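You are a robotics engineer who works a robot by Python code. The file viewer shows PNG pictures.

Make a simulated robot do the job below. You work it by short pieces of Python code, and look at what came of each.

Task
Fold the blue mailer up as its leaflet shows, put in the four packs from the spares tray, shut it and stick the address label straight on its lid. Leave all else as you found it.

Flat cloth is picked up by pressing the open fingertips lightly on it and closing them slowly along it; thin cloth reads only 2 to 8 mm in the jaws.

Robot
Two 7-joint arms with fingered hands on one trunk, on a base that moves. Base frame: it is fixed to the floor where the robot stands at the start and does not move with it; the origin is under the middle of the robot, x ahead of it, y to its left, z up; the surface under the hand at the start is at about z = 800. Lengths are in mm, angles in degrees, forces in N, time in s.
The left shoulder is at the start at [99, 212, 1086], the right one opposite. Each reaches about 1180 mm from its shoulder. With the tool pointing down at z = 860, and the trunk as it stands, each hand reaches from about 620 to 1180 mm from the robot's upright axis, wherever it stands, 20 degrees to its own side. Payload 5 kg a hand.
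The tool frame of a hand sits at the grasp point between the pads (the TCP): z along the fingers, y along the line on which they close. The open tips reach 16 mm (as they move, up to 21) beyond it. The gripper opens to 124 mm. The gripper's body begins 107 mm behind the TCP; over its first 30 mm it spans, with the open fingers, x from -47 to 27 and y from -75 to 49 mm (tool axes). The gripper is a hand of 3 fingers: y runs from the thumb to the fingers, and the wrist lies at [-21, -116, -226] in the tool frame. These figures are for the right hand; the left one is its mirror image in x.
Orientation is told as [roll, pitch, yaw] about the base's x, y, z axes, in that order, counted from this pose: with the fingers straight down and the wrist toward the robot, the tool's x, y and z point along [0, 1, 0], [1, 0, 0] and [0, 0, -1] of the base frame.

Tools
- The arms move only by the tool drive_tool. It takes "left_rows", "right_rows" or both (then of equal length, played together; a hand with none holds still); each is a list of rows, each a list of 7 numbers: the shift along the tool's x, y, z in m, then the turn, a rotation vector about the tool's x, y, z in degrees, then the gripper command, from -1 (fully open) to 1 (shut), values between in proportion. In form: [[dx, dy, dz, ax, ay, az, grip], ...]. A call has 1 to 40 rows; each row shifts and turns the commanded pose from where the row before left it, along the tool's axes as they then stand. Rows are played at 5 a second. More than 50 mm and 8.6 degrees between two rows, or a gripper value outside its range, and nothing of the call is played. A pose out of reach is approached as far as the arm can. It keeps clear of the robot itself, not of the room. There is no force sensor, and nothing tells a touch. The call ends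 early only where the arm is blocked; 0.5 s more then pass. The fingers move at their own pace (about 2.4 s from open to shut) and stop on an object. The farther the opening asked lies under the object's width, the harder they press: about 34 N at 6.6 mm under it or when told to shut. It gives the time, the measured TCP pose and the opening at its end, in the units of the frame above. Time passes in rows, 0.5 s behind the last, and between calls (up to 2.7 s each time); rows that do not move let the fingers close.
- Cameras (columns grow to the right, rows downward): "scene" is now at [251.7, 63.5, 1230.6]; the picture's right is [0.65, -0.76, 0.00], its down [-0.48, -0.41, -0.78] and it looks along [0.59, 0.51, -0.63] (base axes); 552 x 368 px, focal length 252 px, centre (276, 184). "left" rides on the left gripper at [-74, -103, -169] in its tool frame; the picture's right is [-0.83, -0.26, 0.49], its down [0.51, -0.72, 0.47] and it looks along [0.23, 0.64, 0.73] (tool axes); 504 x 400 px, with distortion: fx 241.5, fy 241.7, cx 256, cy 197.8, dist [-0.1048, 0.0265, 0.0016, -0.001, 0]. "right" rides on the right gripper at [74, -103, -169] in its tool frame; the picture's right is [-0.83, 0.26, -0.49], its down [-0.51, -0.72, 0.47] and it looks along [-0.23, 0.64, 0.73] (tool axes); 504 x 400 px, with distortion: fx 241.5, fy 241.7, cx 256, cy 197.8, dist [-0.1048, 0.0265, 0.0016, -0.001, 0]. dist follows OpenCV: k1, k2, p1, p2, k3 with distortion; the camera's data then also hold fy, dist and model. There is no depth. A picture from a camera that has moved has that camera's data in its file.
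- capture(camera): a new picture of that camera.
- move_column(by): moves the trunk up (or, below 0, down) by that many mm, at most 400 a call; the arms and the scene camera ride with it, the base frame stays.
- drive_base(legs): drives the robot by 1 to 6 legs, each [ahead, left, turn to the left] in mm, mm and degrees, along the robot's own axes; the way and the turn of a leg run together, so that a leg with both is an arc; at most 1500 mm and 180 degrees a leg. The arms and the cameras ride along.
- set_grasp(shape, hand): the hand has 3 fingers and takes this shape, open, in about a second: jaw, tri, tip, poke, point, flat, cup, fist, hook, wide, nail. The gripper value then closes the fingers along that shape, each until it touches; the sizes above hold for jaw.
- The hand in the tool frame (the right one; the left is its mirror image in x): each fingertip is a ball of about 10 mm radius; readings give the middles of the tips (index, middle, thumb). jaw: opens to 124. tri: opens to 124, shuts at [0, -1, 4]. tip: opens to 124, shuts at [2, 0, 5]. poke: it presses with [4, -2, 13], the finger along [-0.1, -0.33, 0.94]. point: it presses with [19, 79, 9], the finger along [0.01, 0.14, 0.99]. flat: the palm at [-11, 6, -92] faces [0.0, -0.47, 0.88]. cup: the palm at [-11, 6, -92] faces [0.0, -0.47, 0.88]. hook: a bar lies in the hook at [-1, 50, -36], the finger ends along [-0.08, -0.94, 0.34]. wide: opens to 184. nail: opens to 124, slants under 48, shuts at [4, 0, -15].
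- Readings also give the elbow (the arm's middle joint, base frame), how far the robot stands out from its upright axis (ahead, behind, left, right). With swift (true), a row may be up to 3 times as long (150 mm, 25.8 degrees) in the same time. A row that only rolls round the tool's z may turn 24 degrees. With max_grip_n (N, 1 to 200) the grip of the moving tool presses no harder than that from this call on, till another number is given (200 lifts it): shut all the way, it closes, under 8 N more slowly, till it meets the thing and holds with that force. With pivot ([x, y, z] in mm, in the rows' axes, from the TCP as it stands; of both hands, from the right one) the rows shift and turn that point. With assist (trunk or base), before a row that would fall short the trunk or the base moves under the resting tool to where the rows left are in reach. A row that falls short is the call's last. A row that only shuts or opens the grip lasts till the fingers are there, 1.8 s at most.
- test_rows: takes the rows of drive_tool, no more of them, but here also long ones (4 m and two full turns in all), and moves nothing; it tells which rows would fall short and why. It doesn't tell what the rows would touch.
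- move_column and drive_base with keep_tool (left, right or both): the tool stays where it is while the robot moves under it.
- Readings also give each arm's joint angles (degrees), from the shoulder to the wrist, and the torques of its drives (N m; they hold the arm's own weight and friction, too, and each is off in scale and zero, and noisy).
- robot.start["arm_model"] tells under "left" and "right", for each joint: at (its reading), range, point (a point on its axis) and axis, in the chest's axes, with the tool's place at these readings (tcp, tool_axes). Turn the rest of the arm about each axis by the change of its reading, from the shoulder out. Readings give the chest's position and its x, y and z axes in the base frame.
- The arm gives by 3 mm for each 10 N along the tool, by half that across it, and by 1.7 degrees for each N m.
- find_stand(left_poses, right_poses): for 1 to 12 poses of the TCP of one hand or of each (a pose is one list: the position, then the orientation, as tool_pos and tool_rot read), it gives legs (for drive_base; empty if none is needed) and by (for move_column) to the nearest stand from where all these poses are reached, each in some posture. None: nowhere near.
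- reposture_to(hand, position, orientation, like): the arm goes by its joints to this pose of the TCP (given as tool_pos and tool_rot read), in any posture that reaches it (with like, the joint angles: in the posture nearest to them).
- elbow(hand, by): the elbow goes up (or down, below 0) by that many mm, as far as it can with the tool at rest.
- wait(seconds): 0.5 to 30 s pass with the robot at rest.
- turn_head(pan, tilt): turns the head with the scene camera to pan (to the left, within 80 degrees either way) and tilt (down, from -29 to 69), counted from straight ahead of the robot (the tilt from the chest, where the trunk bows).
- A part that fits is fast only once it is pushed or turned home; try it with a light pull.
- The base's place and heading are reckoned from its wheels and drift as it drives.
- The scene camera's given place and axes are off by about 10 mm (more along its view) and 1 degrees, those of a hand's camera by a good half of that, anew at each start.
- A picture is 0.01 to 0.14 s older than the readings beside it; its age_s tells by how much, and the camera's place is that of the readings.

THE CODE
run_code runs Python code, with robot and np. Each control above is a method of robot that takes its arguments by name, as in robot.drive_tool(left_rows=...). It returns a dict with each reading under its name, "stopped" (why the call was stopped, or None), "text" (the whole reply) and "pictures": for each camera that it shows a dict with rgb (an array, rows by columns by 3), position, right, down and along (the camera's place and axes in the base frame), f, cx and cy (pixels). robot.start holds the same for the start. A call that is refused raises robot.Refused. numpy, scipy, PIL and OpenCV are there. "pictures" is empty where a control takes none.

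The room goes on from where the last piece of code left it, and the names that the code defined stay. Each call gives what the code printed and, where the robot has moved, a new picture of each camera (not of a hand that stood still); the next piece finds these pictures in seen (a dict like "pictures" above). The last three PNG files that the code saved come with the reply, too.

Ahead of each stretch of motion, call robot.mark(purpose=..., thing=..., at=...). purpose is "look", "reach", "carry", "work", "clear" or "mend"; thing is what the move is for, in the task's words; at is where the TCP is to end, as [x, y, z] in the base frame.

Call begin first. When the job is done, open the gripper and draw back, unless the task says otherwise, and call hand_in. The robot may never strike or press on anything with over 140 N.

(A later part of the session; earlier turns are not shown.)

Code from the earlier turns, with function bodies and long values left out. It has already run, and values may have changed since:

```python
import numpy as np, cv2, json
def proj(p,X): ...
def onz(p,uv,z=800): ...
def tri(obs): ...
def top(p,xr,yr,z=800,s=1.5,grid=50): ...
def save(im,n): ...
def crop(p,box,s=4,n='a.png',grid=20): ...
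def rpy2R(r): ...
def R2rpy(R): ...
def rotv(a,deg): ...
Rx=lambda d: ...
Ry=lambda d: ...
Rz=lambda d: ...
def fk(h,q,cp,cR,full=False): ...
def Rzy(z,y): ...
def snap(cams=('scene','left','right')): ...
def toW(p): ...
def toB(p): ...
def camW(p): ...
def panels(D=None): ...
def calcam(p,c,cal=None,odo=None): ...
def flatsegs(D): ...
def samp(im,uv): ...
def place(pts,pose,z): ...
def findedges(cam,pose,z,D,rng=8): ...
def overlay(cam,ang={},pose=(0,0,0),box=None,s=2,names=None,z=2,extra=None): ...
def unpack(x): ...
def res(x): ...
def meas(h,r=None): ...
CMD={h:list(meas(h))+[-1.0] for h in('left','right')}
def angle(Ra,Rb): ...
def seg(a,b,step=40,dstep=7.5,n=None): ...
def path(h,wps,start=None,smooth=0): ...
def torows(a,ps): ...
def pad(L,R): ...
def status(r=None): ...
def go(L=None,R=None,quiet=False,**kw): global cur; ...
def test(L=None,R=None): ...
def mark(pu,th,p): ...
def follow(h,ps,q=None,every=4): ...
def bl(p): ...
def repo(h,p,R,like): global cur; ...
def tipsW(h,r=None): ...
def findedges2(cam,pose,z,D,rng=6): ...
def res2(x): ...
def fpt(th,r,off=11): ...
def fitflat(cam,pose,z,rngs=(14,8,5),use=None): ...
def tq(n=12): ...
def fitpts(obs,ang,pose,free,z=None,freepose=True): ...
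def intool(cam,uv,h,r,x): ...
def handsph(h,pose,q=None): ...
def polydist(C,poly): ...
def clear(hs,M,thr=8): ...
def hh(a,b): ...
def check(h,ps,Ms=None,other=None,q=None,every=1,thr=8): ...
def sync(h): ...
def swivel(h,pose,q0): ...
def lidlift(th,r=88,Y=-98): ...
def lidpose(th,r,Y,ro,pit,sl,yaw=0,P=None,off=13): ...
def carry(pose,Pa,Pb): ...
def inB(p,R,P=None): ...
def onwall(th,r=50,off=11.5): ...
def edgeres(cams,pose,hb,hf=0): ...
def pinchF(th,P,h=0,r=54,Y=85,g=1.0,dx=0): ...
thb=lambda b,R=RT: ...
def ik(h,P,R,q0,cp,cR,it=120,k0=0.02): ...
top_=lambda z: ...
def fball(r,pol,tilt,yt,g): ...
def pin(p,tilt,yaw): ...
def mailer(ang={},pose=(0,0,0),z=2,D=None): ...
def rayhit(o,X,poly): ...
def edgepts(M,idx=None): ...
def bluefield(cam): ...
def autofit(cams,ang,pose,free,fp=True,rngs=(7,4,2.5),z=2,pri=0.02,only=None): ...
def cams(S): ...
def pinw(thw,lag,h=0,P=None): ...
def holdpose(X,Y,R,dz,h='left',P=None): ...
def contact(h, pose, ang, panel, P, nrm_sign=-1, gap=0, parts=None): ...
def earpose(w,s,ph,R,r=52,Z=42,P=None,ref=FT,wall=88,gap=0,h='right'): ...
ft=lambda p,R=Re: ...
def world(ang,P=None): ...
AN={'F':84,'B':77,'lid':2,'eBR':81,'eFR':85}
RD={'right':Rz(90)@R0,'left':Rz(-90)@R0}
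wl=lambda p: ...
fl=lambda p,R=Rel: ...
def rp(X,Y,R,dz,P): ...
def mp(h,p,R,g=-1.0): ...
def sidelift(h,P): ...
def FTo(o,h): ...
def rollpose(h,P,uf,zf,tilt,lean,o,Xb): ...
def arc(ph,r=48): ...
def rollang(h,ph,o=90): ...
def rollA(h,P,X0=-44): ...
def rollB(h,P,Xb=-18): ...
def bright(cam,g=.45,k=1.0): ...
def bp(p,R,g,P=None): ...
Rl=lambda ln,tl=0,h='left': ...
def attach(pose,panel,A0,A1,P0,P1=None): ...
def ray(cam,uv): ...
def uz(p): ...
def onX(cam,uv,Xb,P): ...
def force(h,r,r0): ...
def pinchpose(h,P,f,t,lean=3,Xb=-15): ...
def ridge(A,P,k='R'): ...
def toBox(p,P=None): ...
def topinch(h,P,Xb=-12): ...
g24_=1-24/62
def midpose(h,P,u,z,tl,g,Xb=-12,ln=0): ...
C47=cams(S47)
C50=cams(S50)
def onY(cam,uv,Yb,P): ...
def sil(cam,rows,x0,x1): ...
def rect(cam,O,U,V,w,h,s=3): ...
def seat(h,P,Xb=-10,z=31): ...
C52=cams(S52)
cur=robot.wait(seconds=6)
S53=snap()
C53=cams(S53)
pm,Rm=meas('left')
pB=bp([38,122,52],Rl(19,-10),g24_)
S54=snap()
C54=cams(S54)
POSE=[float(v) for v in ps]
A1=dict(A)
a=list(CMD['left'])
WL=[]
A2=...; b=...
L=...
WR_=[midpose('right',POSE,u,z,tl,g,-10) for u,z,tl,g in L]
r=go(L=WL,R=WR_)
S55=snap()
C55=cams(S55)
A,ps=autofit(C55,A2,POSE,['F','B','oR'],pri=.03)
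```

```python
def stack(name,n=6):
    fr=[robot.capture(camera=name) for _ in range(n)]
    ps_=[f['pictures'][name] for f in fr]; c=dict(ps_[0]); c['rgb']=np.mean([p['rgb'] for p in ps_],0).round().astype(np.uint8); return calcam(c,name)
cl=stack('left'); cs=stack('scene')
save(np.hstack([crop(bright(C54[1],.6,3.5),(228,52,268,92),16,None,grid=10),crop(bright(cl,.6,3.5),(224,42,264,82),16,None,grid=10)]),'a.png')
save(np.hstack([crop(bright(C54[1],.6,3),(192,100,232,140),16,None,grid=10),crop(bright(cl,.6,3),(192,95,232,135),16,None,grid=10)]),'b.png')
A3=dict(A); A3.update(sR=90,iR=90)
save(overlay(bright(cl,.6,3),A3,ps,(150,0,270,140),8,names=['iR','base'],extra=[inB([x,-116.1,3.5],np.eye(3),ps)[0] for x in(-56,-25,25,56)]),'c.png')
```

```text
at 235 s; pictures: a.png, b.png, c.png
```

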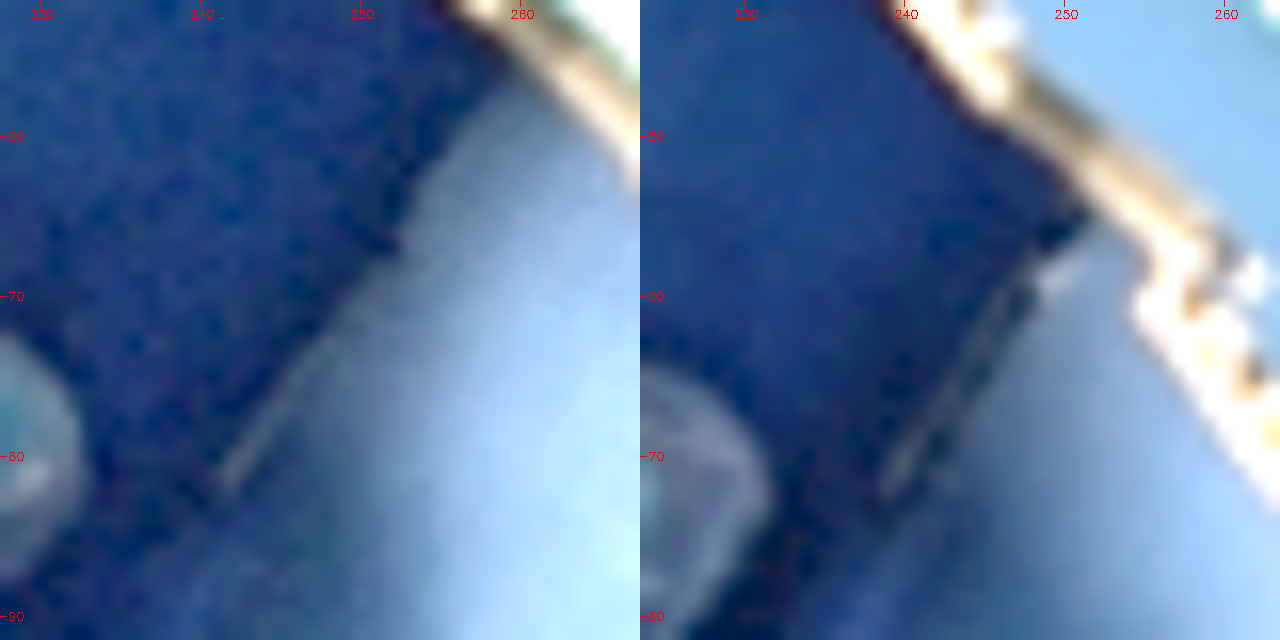

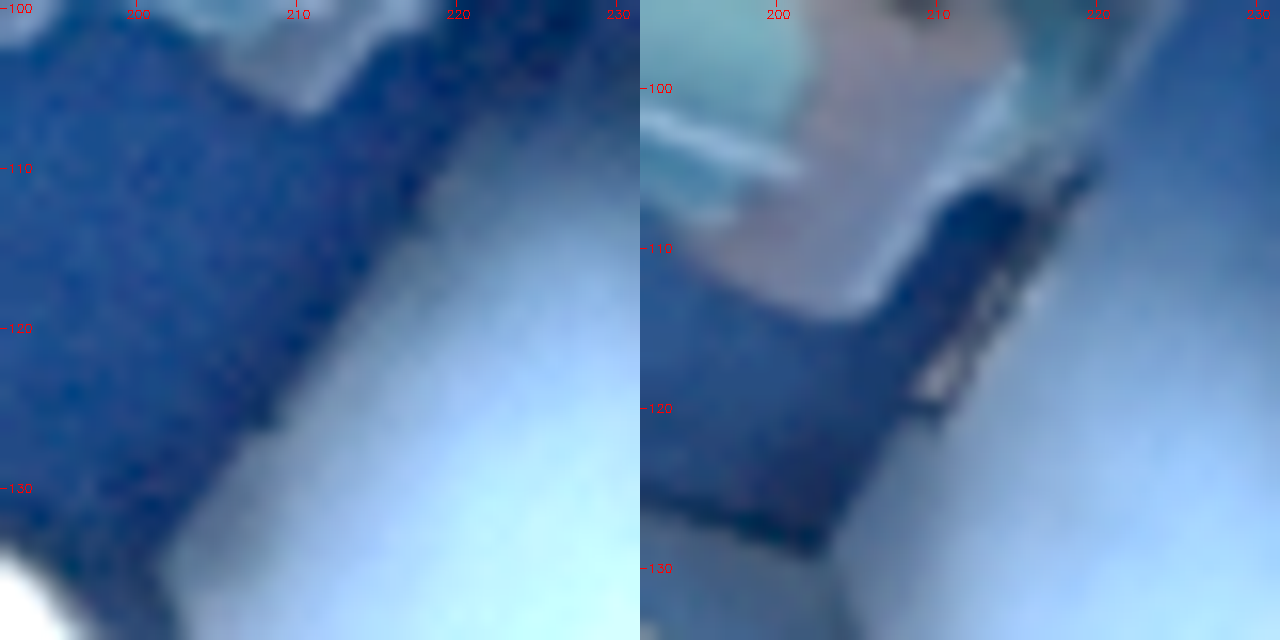

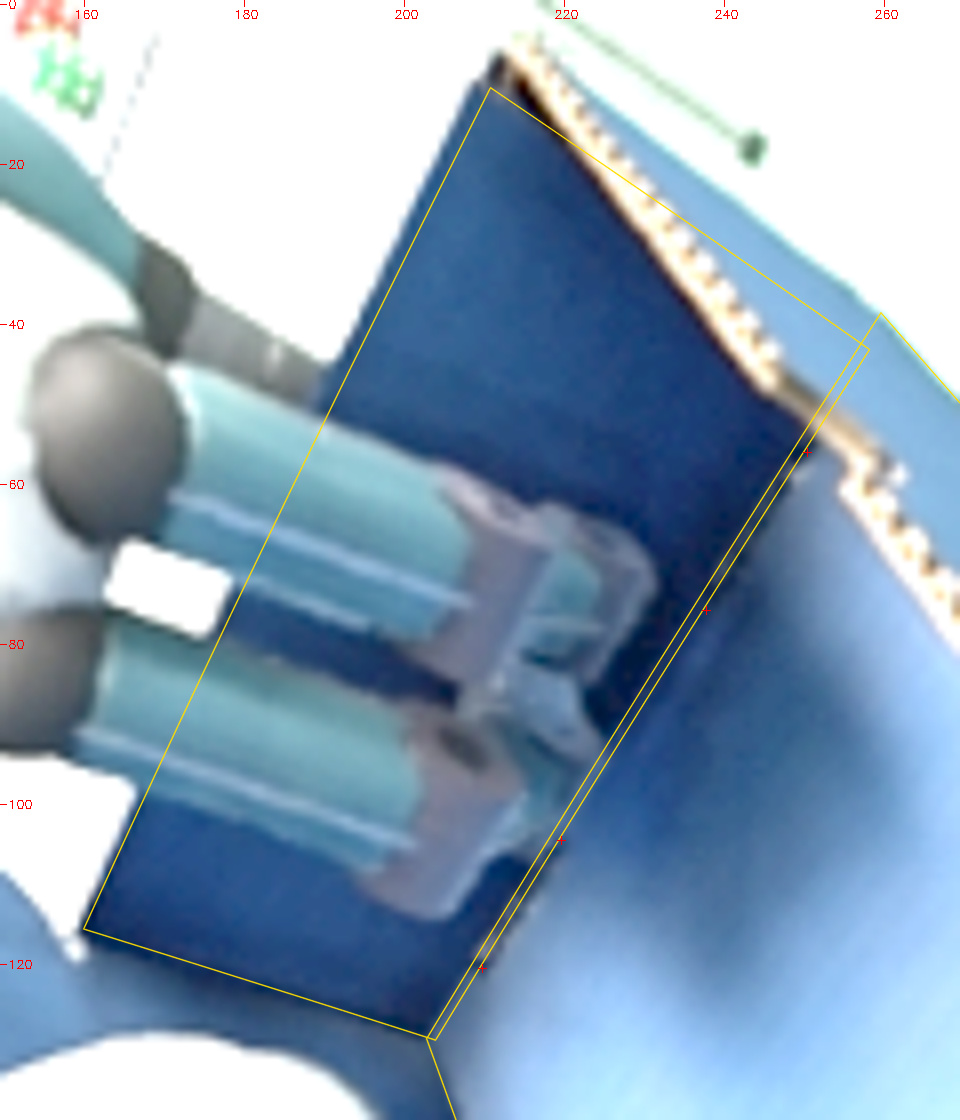

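```python
POSE=[float(v) for v in ps]; AN.update(F=87,B=91,oR=88,sR=68,iR=112,eFL=88,eBL=86,eFR=90,eBR=90,oL=52,iL=5)
save(np.hstack([crop(cl,(180,0,230,50),12,None,grid=10),crop(bright(cl,.8,1.5),(140,85,190,135),12,None,grid=10)]),'a.png')
IDX={'left':np.array([-9.5,71.4,4.4]),'right':np.array([9.5,71.4,4.4])}
def toppose(h,P,Xb,u,z,tl=16,yw=12,ln=3,g=-1.0):
    s=1 if h=='left' else -1      # hand h presses the wall on the far side
    R=Rz(s*yw)@Rx(-s*tl)@Ry(-ln)@RD[h]
    return inB(np.array([Xb,-s*(123.1-u),z])-R@IDX[h],R,P)+[g]
pR=midpose('right',POSE,3,30,8,1.0,-42,8)
othR=handsph('right',[pR[0],pR[1],1-10/62],cur['right_joint angles'])
check('right',[pR],world(AN))
for Xb,yw,ln in [(22,12,3),(28,16,3),(18,8,6)]:
    b=toppose('left',POSE,Xb,5.5,89,16,yw,ln); C,r_,N=handsph('left',b)
    print(Xb,yw,ln,'mid',toBox(C[N=='mid'][0]).round(0),'thumb',toBox(C[N=='thb'][0]).round(0))
    check('left',[b],world({**AN,'B':90}),othR,thr=15)
```

```text
0 [ 84.  52. -64. 111.  93. -54. -46.]  33 F/idx:7 eFR/idx:-2 eFR/mid:-2 eFR/thb:-1 oR/idx:3 oR/mid:2 oR/thb:-5 iR/idx:-4 iR/mid:-4 iR/thb:1
22 12 3 mid [  47. -113.   90.] thumb [ 2. 20. 52.]
0 [ 86.  39. -62. 103.  87. -51. -30.]  41 eBR/idx:10 eBR/mid:10 oR/idx:5 oR/mid:8 sR/idx:0 sR/mid:2 iR/idx:0 iR/mid:2 | hands idx/mid:23
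28 16 3 mid [  53. -111.   90.] thumb [-1. 18. 52.]
0 [ 86.  40. -62. 105.  82. -49. -23.]  39 lid/mid:13 eBR/idx:9 eBR/mid:10 dR/mid:13 oR/idx:5 oR/mid:9 sR/idx:0 sR/mid:3 iR/idx:0 iR/mid:3 | hands idx/mid:26
18 8 6 mid [  43. -114.   91.] thumb [ 8. 21. 52.]
0 [ 86.  39. -62. 103.  88. -51. -35.]  41 eBR/idx:12 eBR/mid:11 oR/idx:5 oR/mid:8 sR/idx:0 sR/mid:3 iR/idx:0 iR/mid:3 | hands idx/mid:19
at 235 s; pictures: a.png
```

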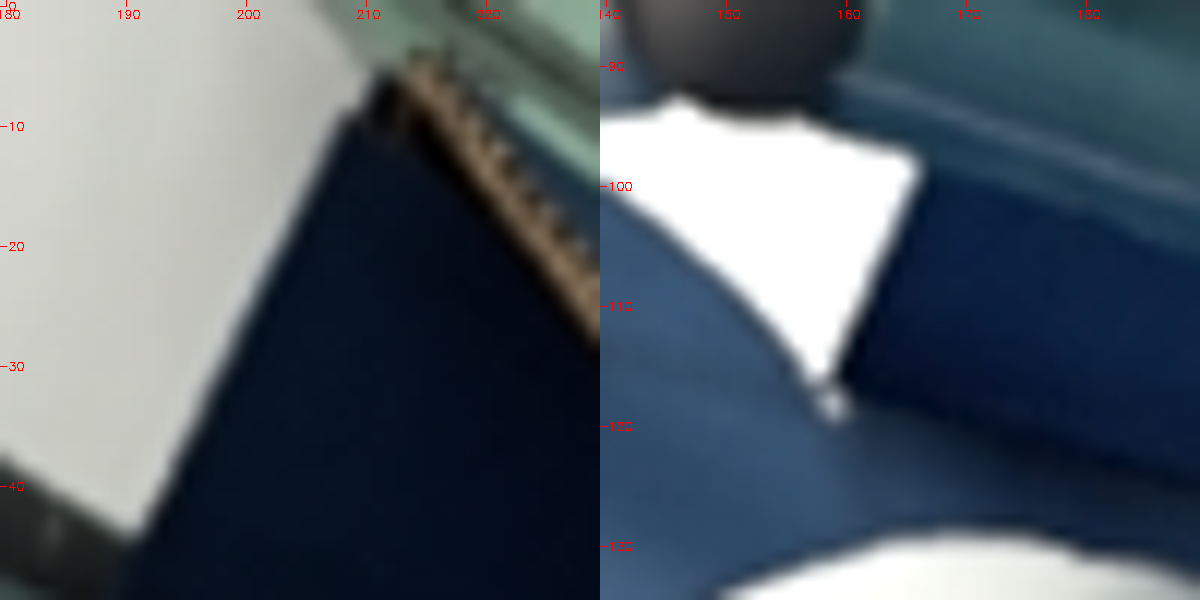

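```python
for tlR,lnR in [(6,8),(10,10),(-14,0)]:
    pR=midpose('right',POSE,3,30,tlR,1.0,-10,lnR); othR=handsph('right',[pR[0],pR[1],1-10/62],cur['right_joint angles'])
    for Xb,yw,ln,tl in [(36,14,3,20),(38,18,3,22)]:
        b=toppose('left',POSE,Xb,5.5,89,tl,yw,ln); C,r_,N=handsph('left',b)
        print(tlR,lnR,'|',Xb,yw,ln,'mid',toBox(C[N=='mid'][0]).round(0),'thumb',toBox(C[N=='thb'][0]).round(0),end=' ')
        check('left',[b],{k:v for k,v in world({**AN,'B':90}).items() if k[-1]!='R' or k=='dR'},othR,thr=15)
```

```text
6 8 | 36 14 3 mid [  61. -112.   90.] thumb [12. 16. 42.] 0 [ 86.  40. -63. 102.  89. -45. -31.]  42 B/mid:13 lid/mid:6 dR/mid:6 | hands idx/mid:4
6 8 | 38 18 3 mid [  62. -110.   90.] thumb [ 6. 13. 38.] 0 [ 85.  42. -64. 105.  85. -40. -25.]  39 B/mid:11 lid/mid:4 dR/mid:5 | hands idx/mid:3
10 10 | 36 14 3 mid [  61. -112.   90.] thumb [12. 16. 42.] 0 [ 86.  40. -63. 102.  89. -45. -31.]  42 B/mid:13 lid/mid:6 dR/mid:6 | hands idx/mid:8
10 10 | 38 18 3 mid [  62. -110.   90.] thumb [ 6. 13. 38.] 0 [ 85.  42. -64. 105.  85. -40. -25.]  39 B/mid:11 lid/mid:4 dR/mid:5 | hands idx/mid:7
-14 0 | 36 14 3 mid [  61. -112.   90.] thumb [12. 16. 42.] 0 [ 86.  40. -63. 102.  89. -45. -31.]  42 B/mid:13 lid/mid:6 dR/mid:6 | hands idx/palm2:-21
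-14 0 | 38 18 3 mid [  62. -110.   90.] thumb [ 6. 13. 38.] 0 [ 85.  42. -64. 105.  85. -40. -25.]  39 B/mid:11 lid/mid:4 dR/mid:5 | hands idx/palm2:-23
at 235 s; pictures: none, as the robot has not moved
```

```python
WR_=[midpose('right',POSE,u,z,tl,g,Xb,ln) for u,z,tl,g,Xb,ln in [(4,27,-14,1-14/62,-12,0),(4.5,28,-9,1-18/62,-13,4),(4.5,29,-3,1-18/62,-15,8),(4.5,30,3,1-18/62,-17,12),(4.5,31,9,1-18/62,-19,16),(3.5,31,9,1.0,-19,16),(3.5,31,9,1.0,-19,16)]]
mark('mend','blue mailer right inner wall',WR_[-1][0])
r=go(R=WR_,max_grip_n=12)
pm,Rm=meas('left'); pb=toBox(pm)
TL=toppose('left',POSE,28,5.5,104,18,13,3)
WL=[[pm,CMD['left'][1],1-12/62],[pm+[0,0,3],CMD['left'][1],g24_]]
WL+=path('left',[(*bp([22,112,92],Rl(20,-6),g24_),22),(*bp([18,70,112],Rz(5)@Rl(12,4),1-55/62),22,7),(TL[0]+[0,10,6],TL[1],-1.0,18,6),(TL[0],TL[1],-1.0,12)],start=WL[-1])
othR=handsph('right',[*meas('right'),1-10/62],cur['right_joint angles'])
check('left',WL,world({**AN,'B':90}),othR)
for b in WL: print(round(62*(1-b[2])),end=' ')
test(L=WL)
```

```text
t 237.9 stopped None
left W [-36.3 141.2  44.5] err [-0.4  1.   1.1] rot err [ 0.2 -0.4 -0.2] open 0.2 q [ 72.  42. -44. 111.  61. -74. -48.] elb [-415.  513.  145.]
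right W [-94.2 -93.1  34.5] err [-0.  -0.  -0.1] rot err [0.1 0.3 0.1] open 13.0 q [106.  56. -93. 112.  98. -34. -49.] elb [-398. -586.  327.]
0 [ 81.  47. -56. 111.  65. -66. -43.]  33 eBL/thb:-4 oL/thb:6 | hands idx/mid:119
1 [ 81.  47. -56. 111.  66. -67. -43.]  33 eBL/thb:2 oL/thb:4 | hands idx/mid:119
2 [ 81.  47. -53. 111.  69. -69. -45.]  33 eBL/thb:1 | hands idx/mid:121
3 [ 81.  47. -51. 110.  73. -70. -46.]  34 eBL/thb:3 | hands idx/mid:122
4 [ 81.  46. -49. 110.  76. -73. -47.]  34  | hands idx/mid:125
5 [ 82.  45. -49. 109.  78. -72. -45.]  35  | hands idx/mid:114
6 [ 82.  45. -49. 108.  81. -70. -42.]  36  | hands idx/mid:103
7 [ 82.  44. -49. 107.  83. -69. -40.]  37  | hands idx/mid:90
8 [ 83.  44. -50. 107.  84. -66. -38.]  37  | hands idx/mid:74
9 [ 83.  43. -52. 107.  85. -64. -37.]  37  | hands idx/mid:60
10 [ 84.  43. -53. 106.  85. -61. -35.]  38  | hands idx/mid:44
11 [ 84.  42. -55. 106.  86. -59. -34.]  38  | hands idx/mid:31
12 [ 85.  42. -57. 105.  87. -56. -32.]  39  | hands idx/mid:23
13 [ 85.  41. -58. 105.  87. -53. -31.]  39  | hands idx/mid:23
14 [ 86.  41. -60. 104.  88. -50. -30.]  40  | hands idx/mid:23
15 [ 86.  40. -61. 104.  87. -49. -29.]  40  | hands idx/mid:20
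12 24 24 24 24 34 45 55 65 75 85 94 104 114 124 124 16 rows: every row is in reach
left fingertips at the last pose, as now bent (base frame): [[585.0, 71.0, 883.0], [603.0, 83.0, 884.0], [582.0, 90.0, 879.0]]
at 238 s; pictures: scene, right
```

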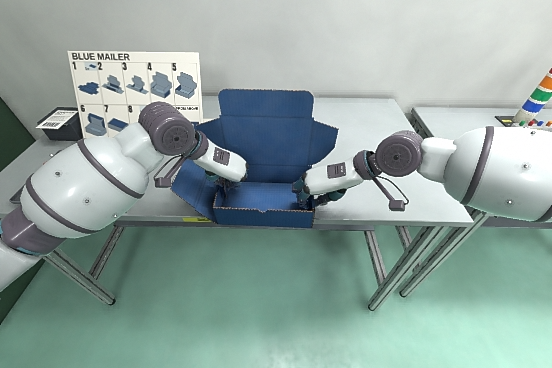

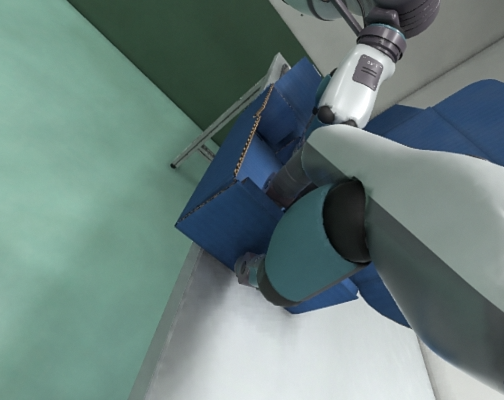

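```python
S56=snap(); C56=cams(S56)
A,ps=autofit(C56,AN,[-71,28,-2],['F','B','oR'],pri=.03); POSE=[float(v) for v in ps]
print(toBox(tipsW('right')))
TL=toppose('left',POSE,30,5.5,102,18,13,3)
WL=[[pm,CMD['left'][1],1-12/62],[pm+[0,0,3],CMD['left'][1],g24_]]
WL+=path('left',[(*bp([22,112,92],Rl(20,-6),g24_),22),(*bp([18,70,112],Rz(5)@Rl(12,4),1-55/62),22,7),(TL[0]+[0,10,6],TL[1],-1.0,18,6),(TL[0],TL[1],-1.0,12)],start=WL[-1])
check('left',WL[-4:],world({**A,'B':90}),othR)
mark('reach','blue mailer right inner wall',TL[0])
r=go(L=WL)
S57=snap(); C57=cams(S57)
A,ps=autofit(C57,A,POSE,['F','B','oR'],pri=.03)
print(toBox(tipsW('left'),ps),toBox(tipsW('right'),ps))
cl=stack('left')
save(overlay(C57[0],A,ps,(190,120,360,240),6,extra=tipsW('left')),'a.png')
crop(bright(cl,.55,2.5),(130,40,400,310),4,'b.png')
```

```text
n [227, 201, 151] med 0.45 [-70.77  30.51  -1.93] {'F': 88.9, 'B': 91.1, 'oR': 91.7}
[[ -25.98 -108.9    31.4 ]
 [  -4.42 -109.52   36.72]
 [ -18.73 -135.42   31.11]]
0 [ 84.  42. -56. 104.  88. -57. -35.]  40  | hands idx/mid:23
1 [ 85.  41. -58. 104.  89. -54. -34.]  40  | hands idx/mid:21
2 [ 86.  41. -60. 103.  90. -51. -32.]  41  | hands idx/mid:21
3 [ 86.  40. -61. 103.  90. -50. -32.]  41  | hands idx/mid:19
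t 241.6 stopped None
left W [-49.9 -18.4  81.2] err [-0.9 -0.2 -3.4] rot err [ 0.5 -0.2  0.1] open 102.9 q [ 71.  29. -38. 103.  77. -68. -34.] elb [-384.  427.   94.]
right W [-93.9 -92.7  34.5] err [ 0.3  0.4 -0.1] rot err [0.1 0.3 0.1] open 11.5 q [106.  56. -93. 112.  98. -34. -49.] elb [-399. -586.  327.]
n [223, 76, 147] med 0.5 [-69.67  29.57  -2.64] {'F': 89.5, 'B': 90.8, 'oR': 93.0}
[[  27.64 -105.78   93.66]
 [  50.92  -99.76   95.33]
 [   7.3     9.44   58.88]] [[ -25.54 -107.88   31.4 ]
 [  -2.59 -107.83   37.7 ]
 [ -17.97 -134.31   31.11]]
at 242 s; pictures: scene, left, a.png, b.png
```

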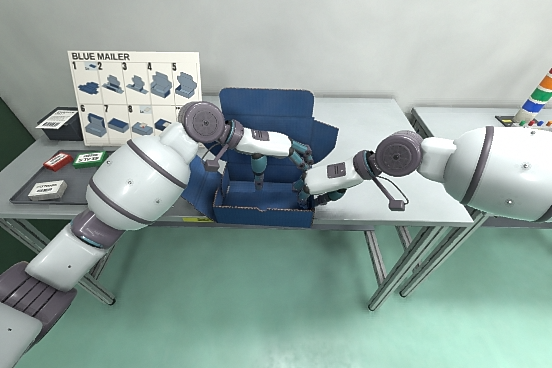

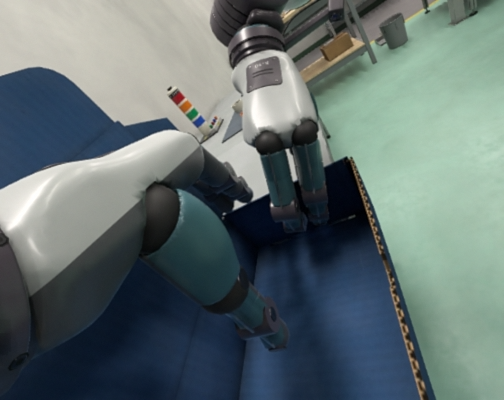

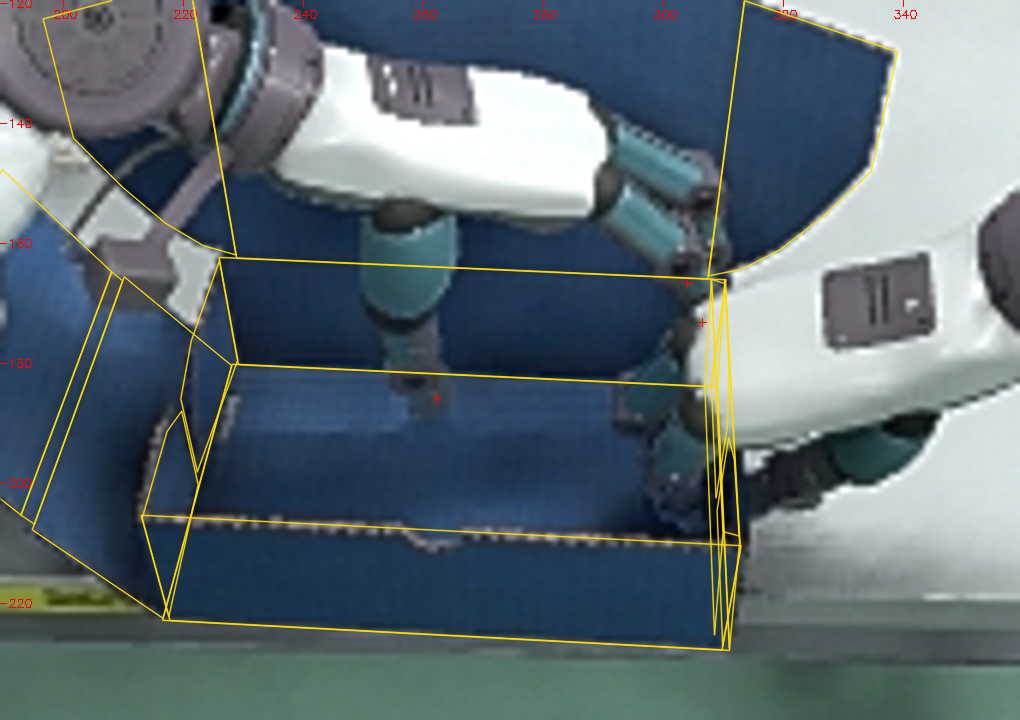

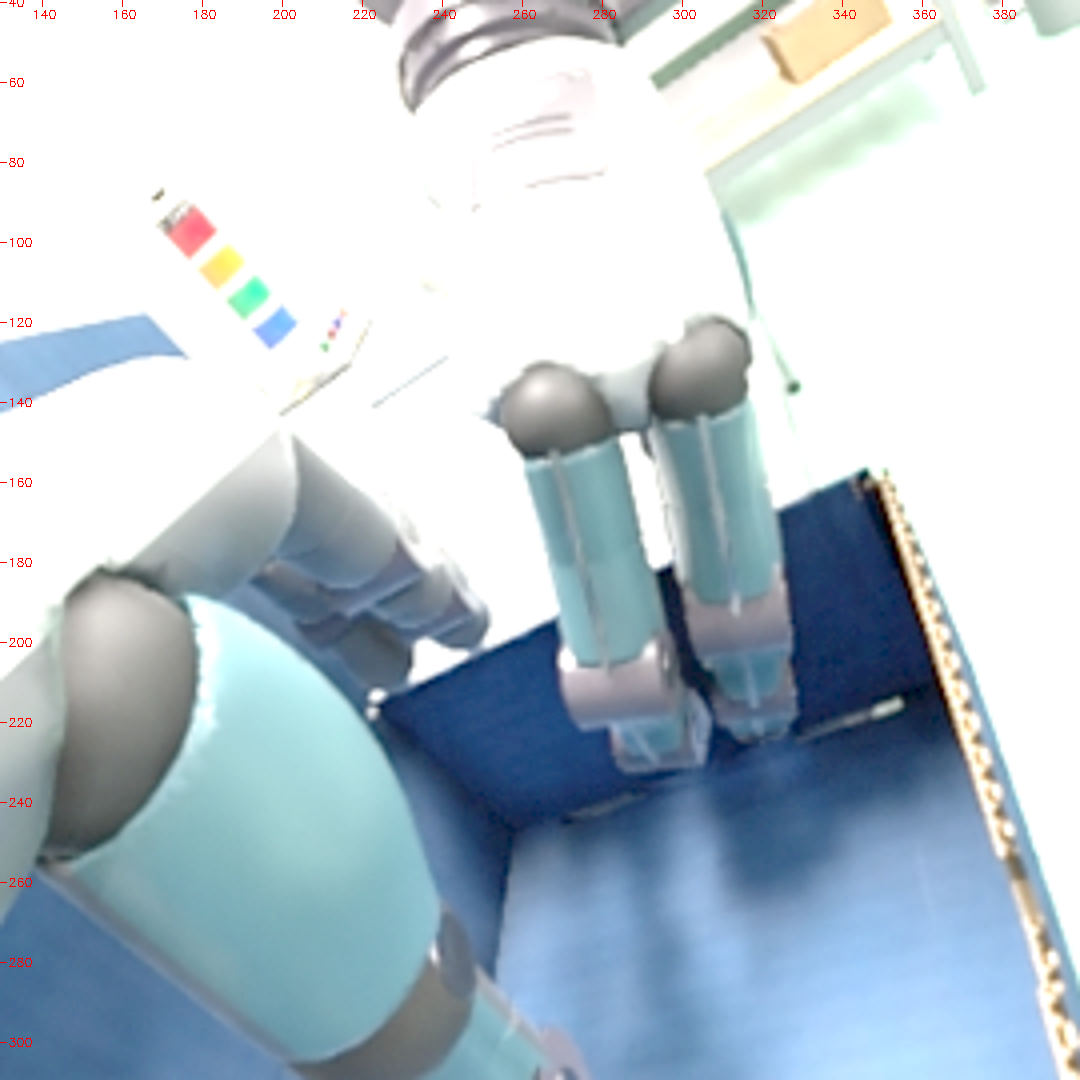

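```python
cur=robot.wait(seconds=0.5); status(); print(sync('left'),cur['left_fingertips']); r58=cur
cl=stack('left'); cs=stack('scene'); cr=stack('right',2)
A,ps=autofit([cs,cl,cr],A,ps,['F','B','oR'],pri=.03)
print(toBox(tipsW('left'),ps))
crop(bright(cl,.6,3),(250,195,375,260),10,'a.png',grid=10)
A3=dict(A); A3.update(sR=68,iR=112)
save(overlay(bright(cl,.55,2.5),A3,ps,(200,140,380,260),7,names=['iR','base','sR'],extra=tipsW('left')),'b.png')
```

```text
t 242.4 stopped None
left W [-49.9 -18.4  81.2] err [-0.9 -0.2 -3.4] rot err [ 0.5 -0.2  0.1] open 117.0 q [ 71.  29. -38. 103.  77. -68. -34.] elb [-384.  427.   94.]
right W [-94.  -92.6  34.5] err [ 0.2  0.5 -0.1] rot err [0.1 0.3 0.1] open 11.5 q [106.  56. -93. 112.  98. -34. -49.] elb [-399. -586.  327.]
[-0.45  0.27 -1.34] [[-9.5, 71.2, 4.3], [15.0, 72.3, 5.4], [-0.2, -71.7, 2.1]]
n [223, 88, 147] med 0.49 [-69.57  29.79  -2.62] {'F': 89.5, 'B': 90.9, 'oR': 92.9}
[[  29.38 -116.78   97.99]
 [  53.43 -111.89   98.62]
 [   5.75   18.59   57.63]]
at 244 s; pictures: scene, left, a.png, b.png
```

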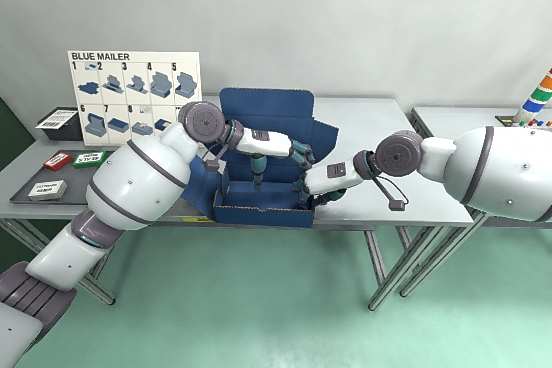

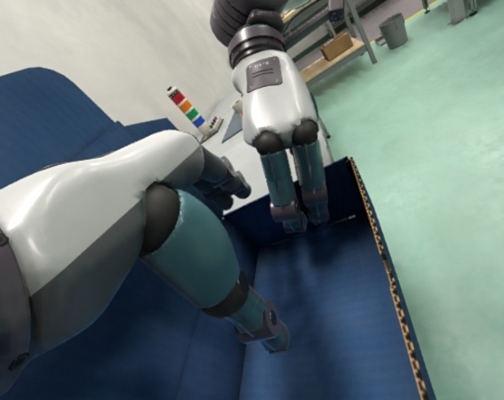

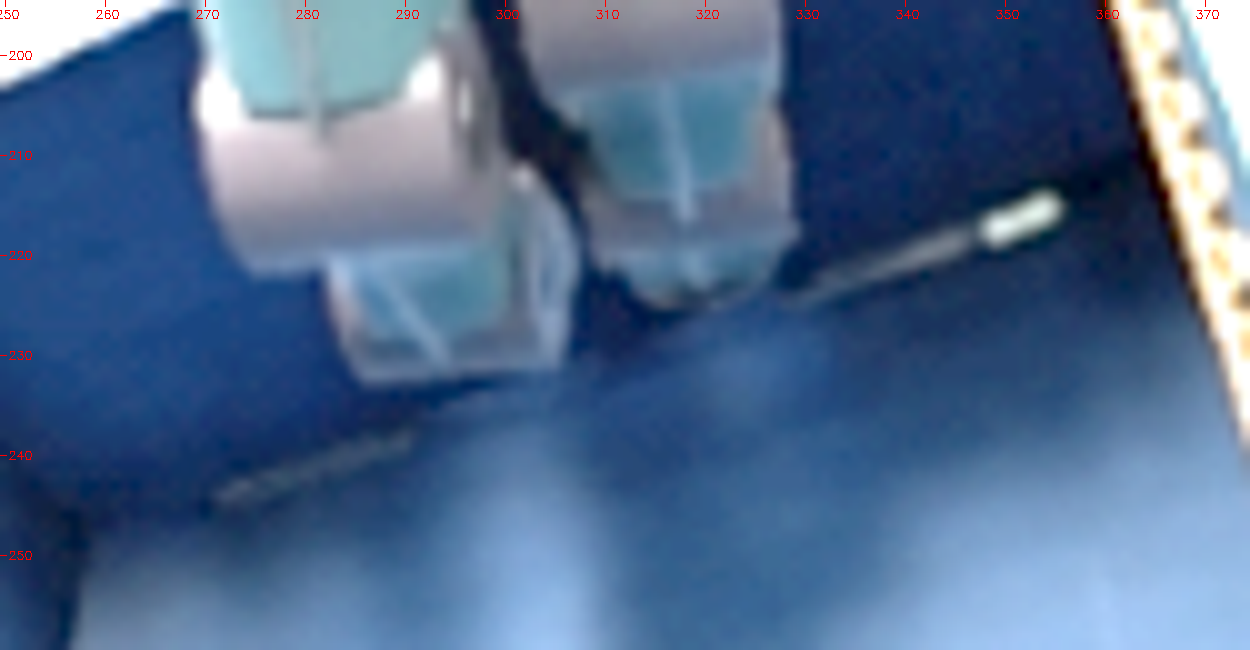

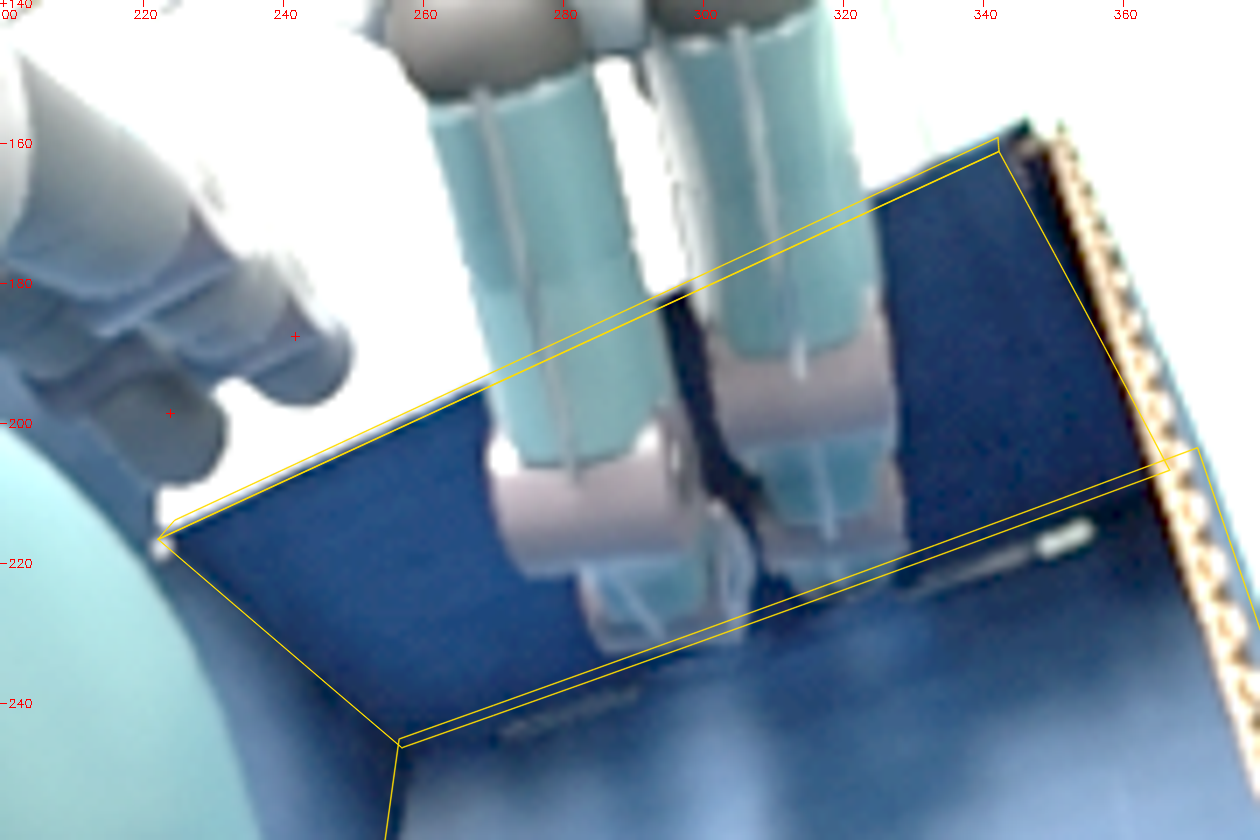

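```python
A3,ps3=autofit([cs,cl,cr],A3,ps,['F','B','oR','roll','h','pitch'],pri=.03)
print(ridge(A3,ps3),toBox(tipsW('left'),ps3))
save(overlay(bright(cr,.7,1.5),A3,ps3,(150,80,380,330),4,names=['iR','oR','sR','F'],extra=tipsW('left')),'a.png')
save(overlay(bright(cl,.55,2.5),A3,ps3,(200,140,380,260),7,names=['iR','base','sR'],extra=tipsW('left')),'b.png')
save(overlay(bright(cs,.7,1.5),A3,ps3,(280,140,340,235),10,names=['iR','oR','sR','F'],extra=tipsW('left')),'c.png')
```

```text
n [225, 106, 150] med 0.47 [-70.11  29.7   -2.69] {'F': 87.9, 'B': 91.6, 'oR': 92.1, 'roll': -0.1, 'h': -1.3, 'pitch': 1.7}
[[ -73.07 -113.66   78.51]
 [  77.54 -113.66   74.05]] [[  30.05 -116.62   97.99]
 [  54.09 -111.71   98.62]
 [   6.26   18.71   57.63]]
at 244 s; pictures: a.png, b.png, c.png
```

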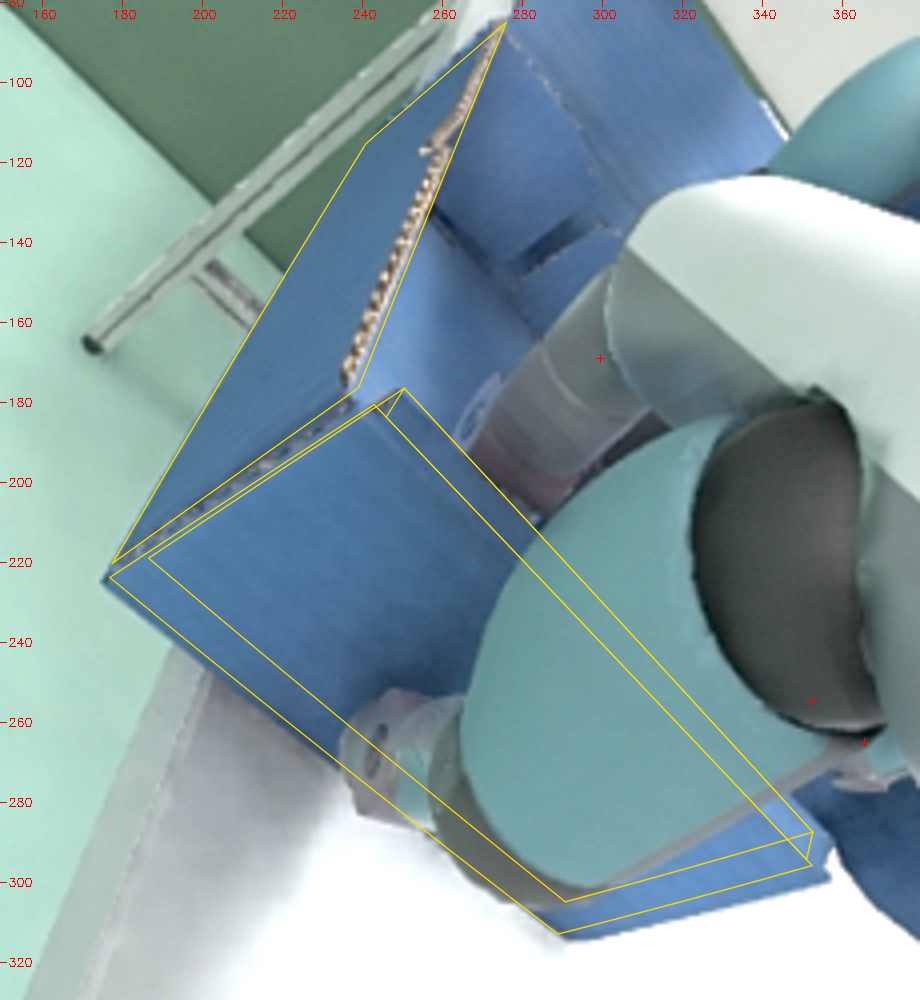

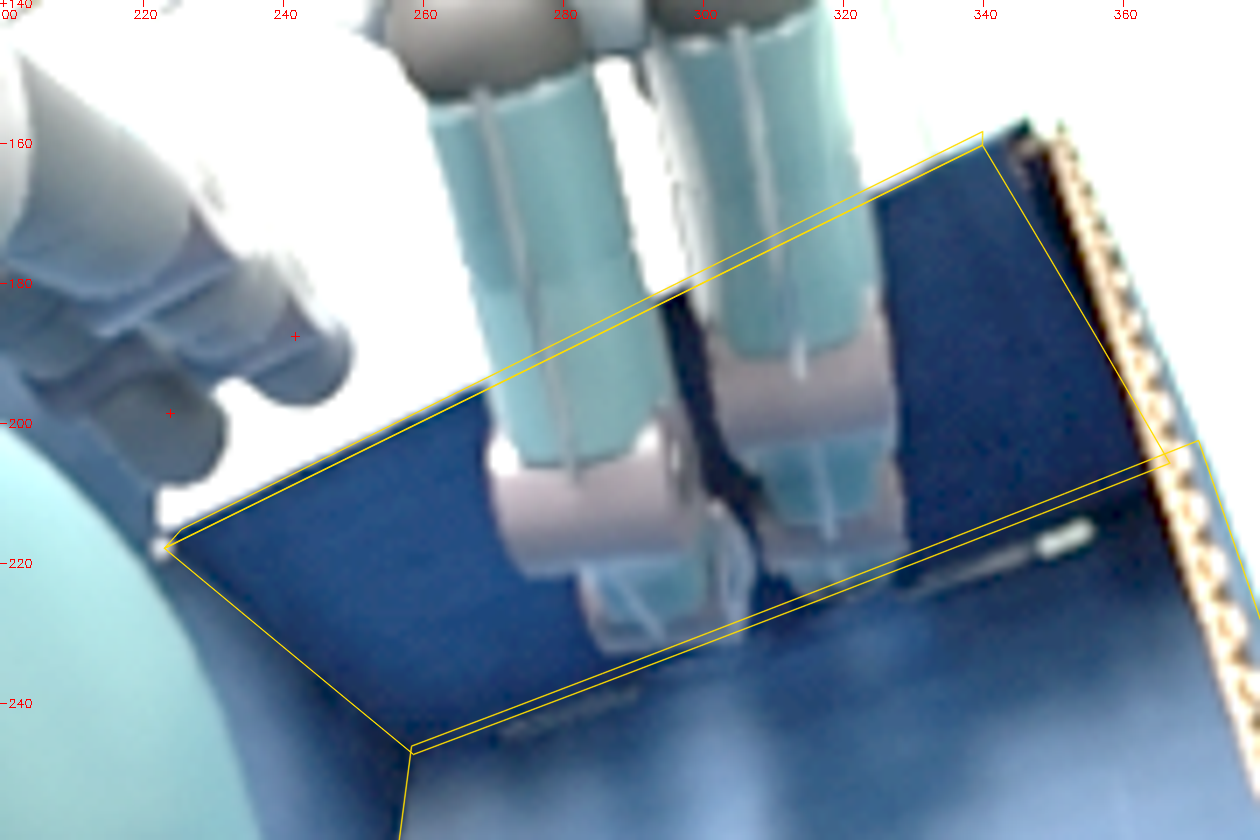

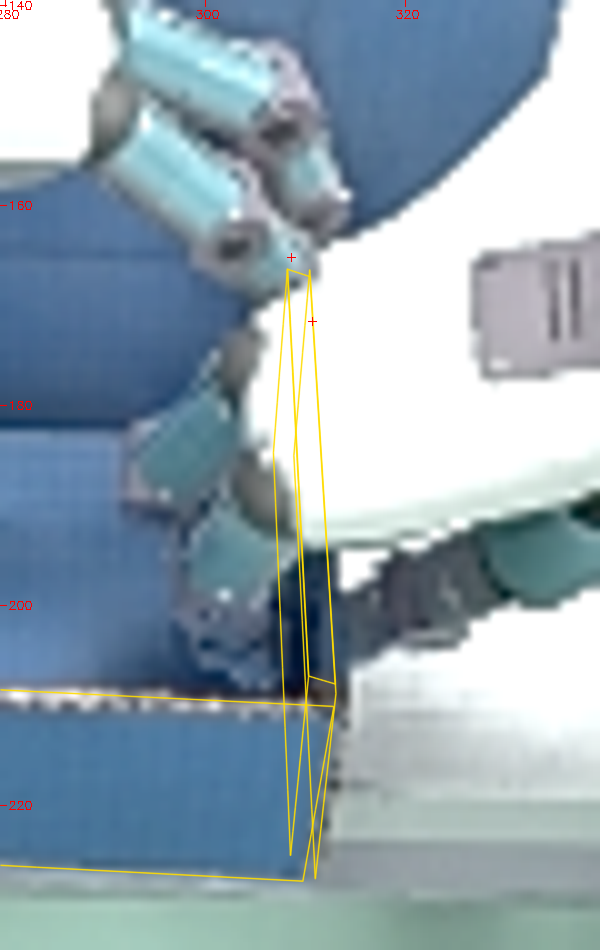

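```python
POSE=[float(v) for v in ps]; a=list(CMD['left'])
WL=[[a[0]+[0,0,-d],a[1],-1.0] for d in (7,12,17,22,26,29,29)]
mark('work','blue mailer right inner wall',WL[-1][0])
r=go(L=WL)
print(toBox(tipsW('left')),r['left_fingertips'],force('left',r,r58).round(0),toBox(tipsW('right')))
cl2=stack('left'); cr2=stack('right',2)
save(np.vstack([crop(bright(cl,.6,3),(250,195,375,255),9,None,grid=10),crop(bright(cl2,.6,3),(250,185,375,245),9,None,grid=10)]),'a.png')
crop(bright(cl2,.7,1.6),(200,130,380,260),7,'b.png')
save(np.hstack([crop(bright(c,.7,1.5),(225,160,275,220),8,None,grid=10) for c in (cr,cr2)]+[crop(bright(c,.7,1.5),(325,255,375,315),8,None,grid=10) for c in (cr,cr2)]),'c.png')
```

```text
t 245.7 stopped None
left W [-48.8 -18.2  64.4] err [ 0.7 -0.3 10.1] rot err [-1.9 -1.  -0.2] open 117.4 q [ 68.  29. -37. 102.  78. -65. -38.] elb [-396.  427.   79.]
right W [-94.8 -92.5  34.3] err [-0.6  0.6 -0.3] rot err [0.1 0.2 0.1] open 10.8 q [106.  56. -93. 112.  98. -34. -49.] elb [-399. -586.  327.]
[[  31.09 -116.01   84.42]
 [  54.45 -112.43   86.62]
 [   7.27   18.66   37.96]] [[-8.2, 71.7, 4.4], [15.4, 74.2, 4.5], [-0.4, -72.5, 1.6]] [ 3.  3. 21.] [[ -26.55 -107.94   31.19]
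 [  -2.9  -109.75   37.2 ]
 [ -18.99 -134.37   30.91]]
at 246 s; pictures: scene, right, left, a.png, b.png, c.png
```

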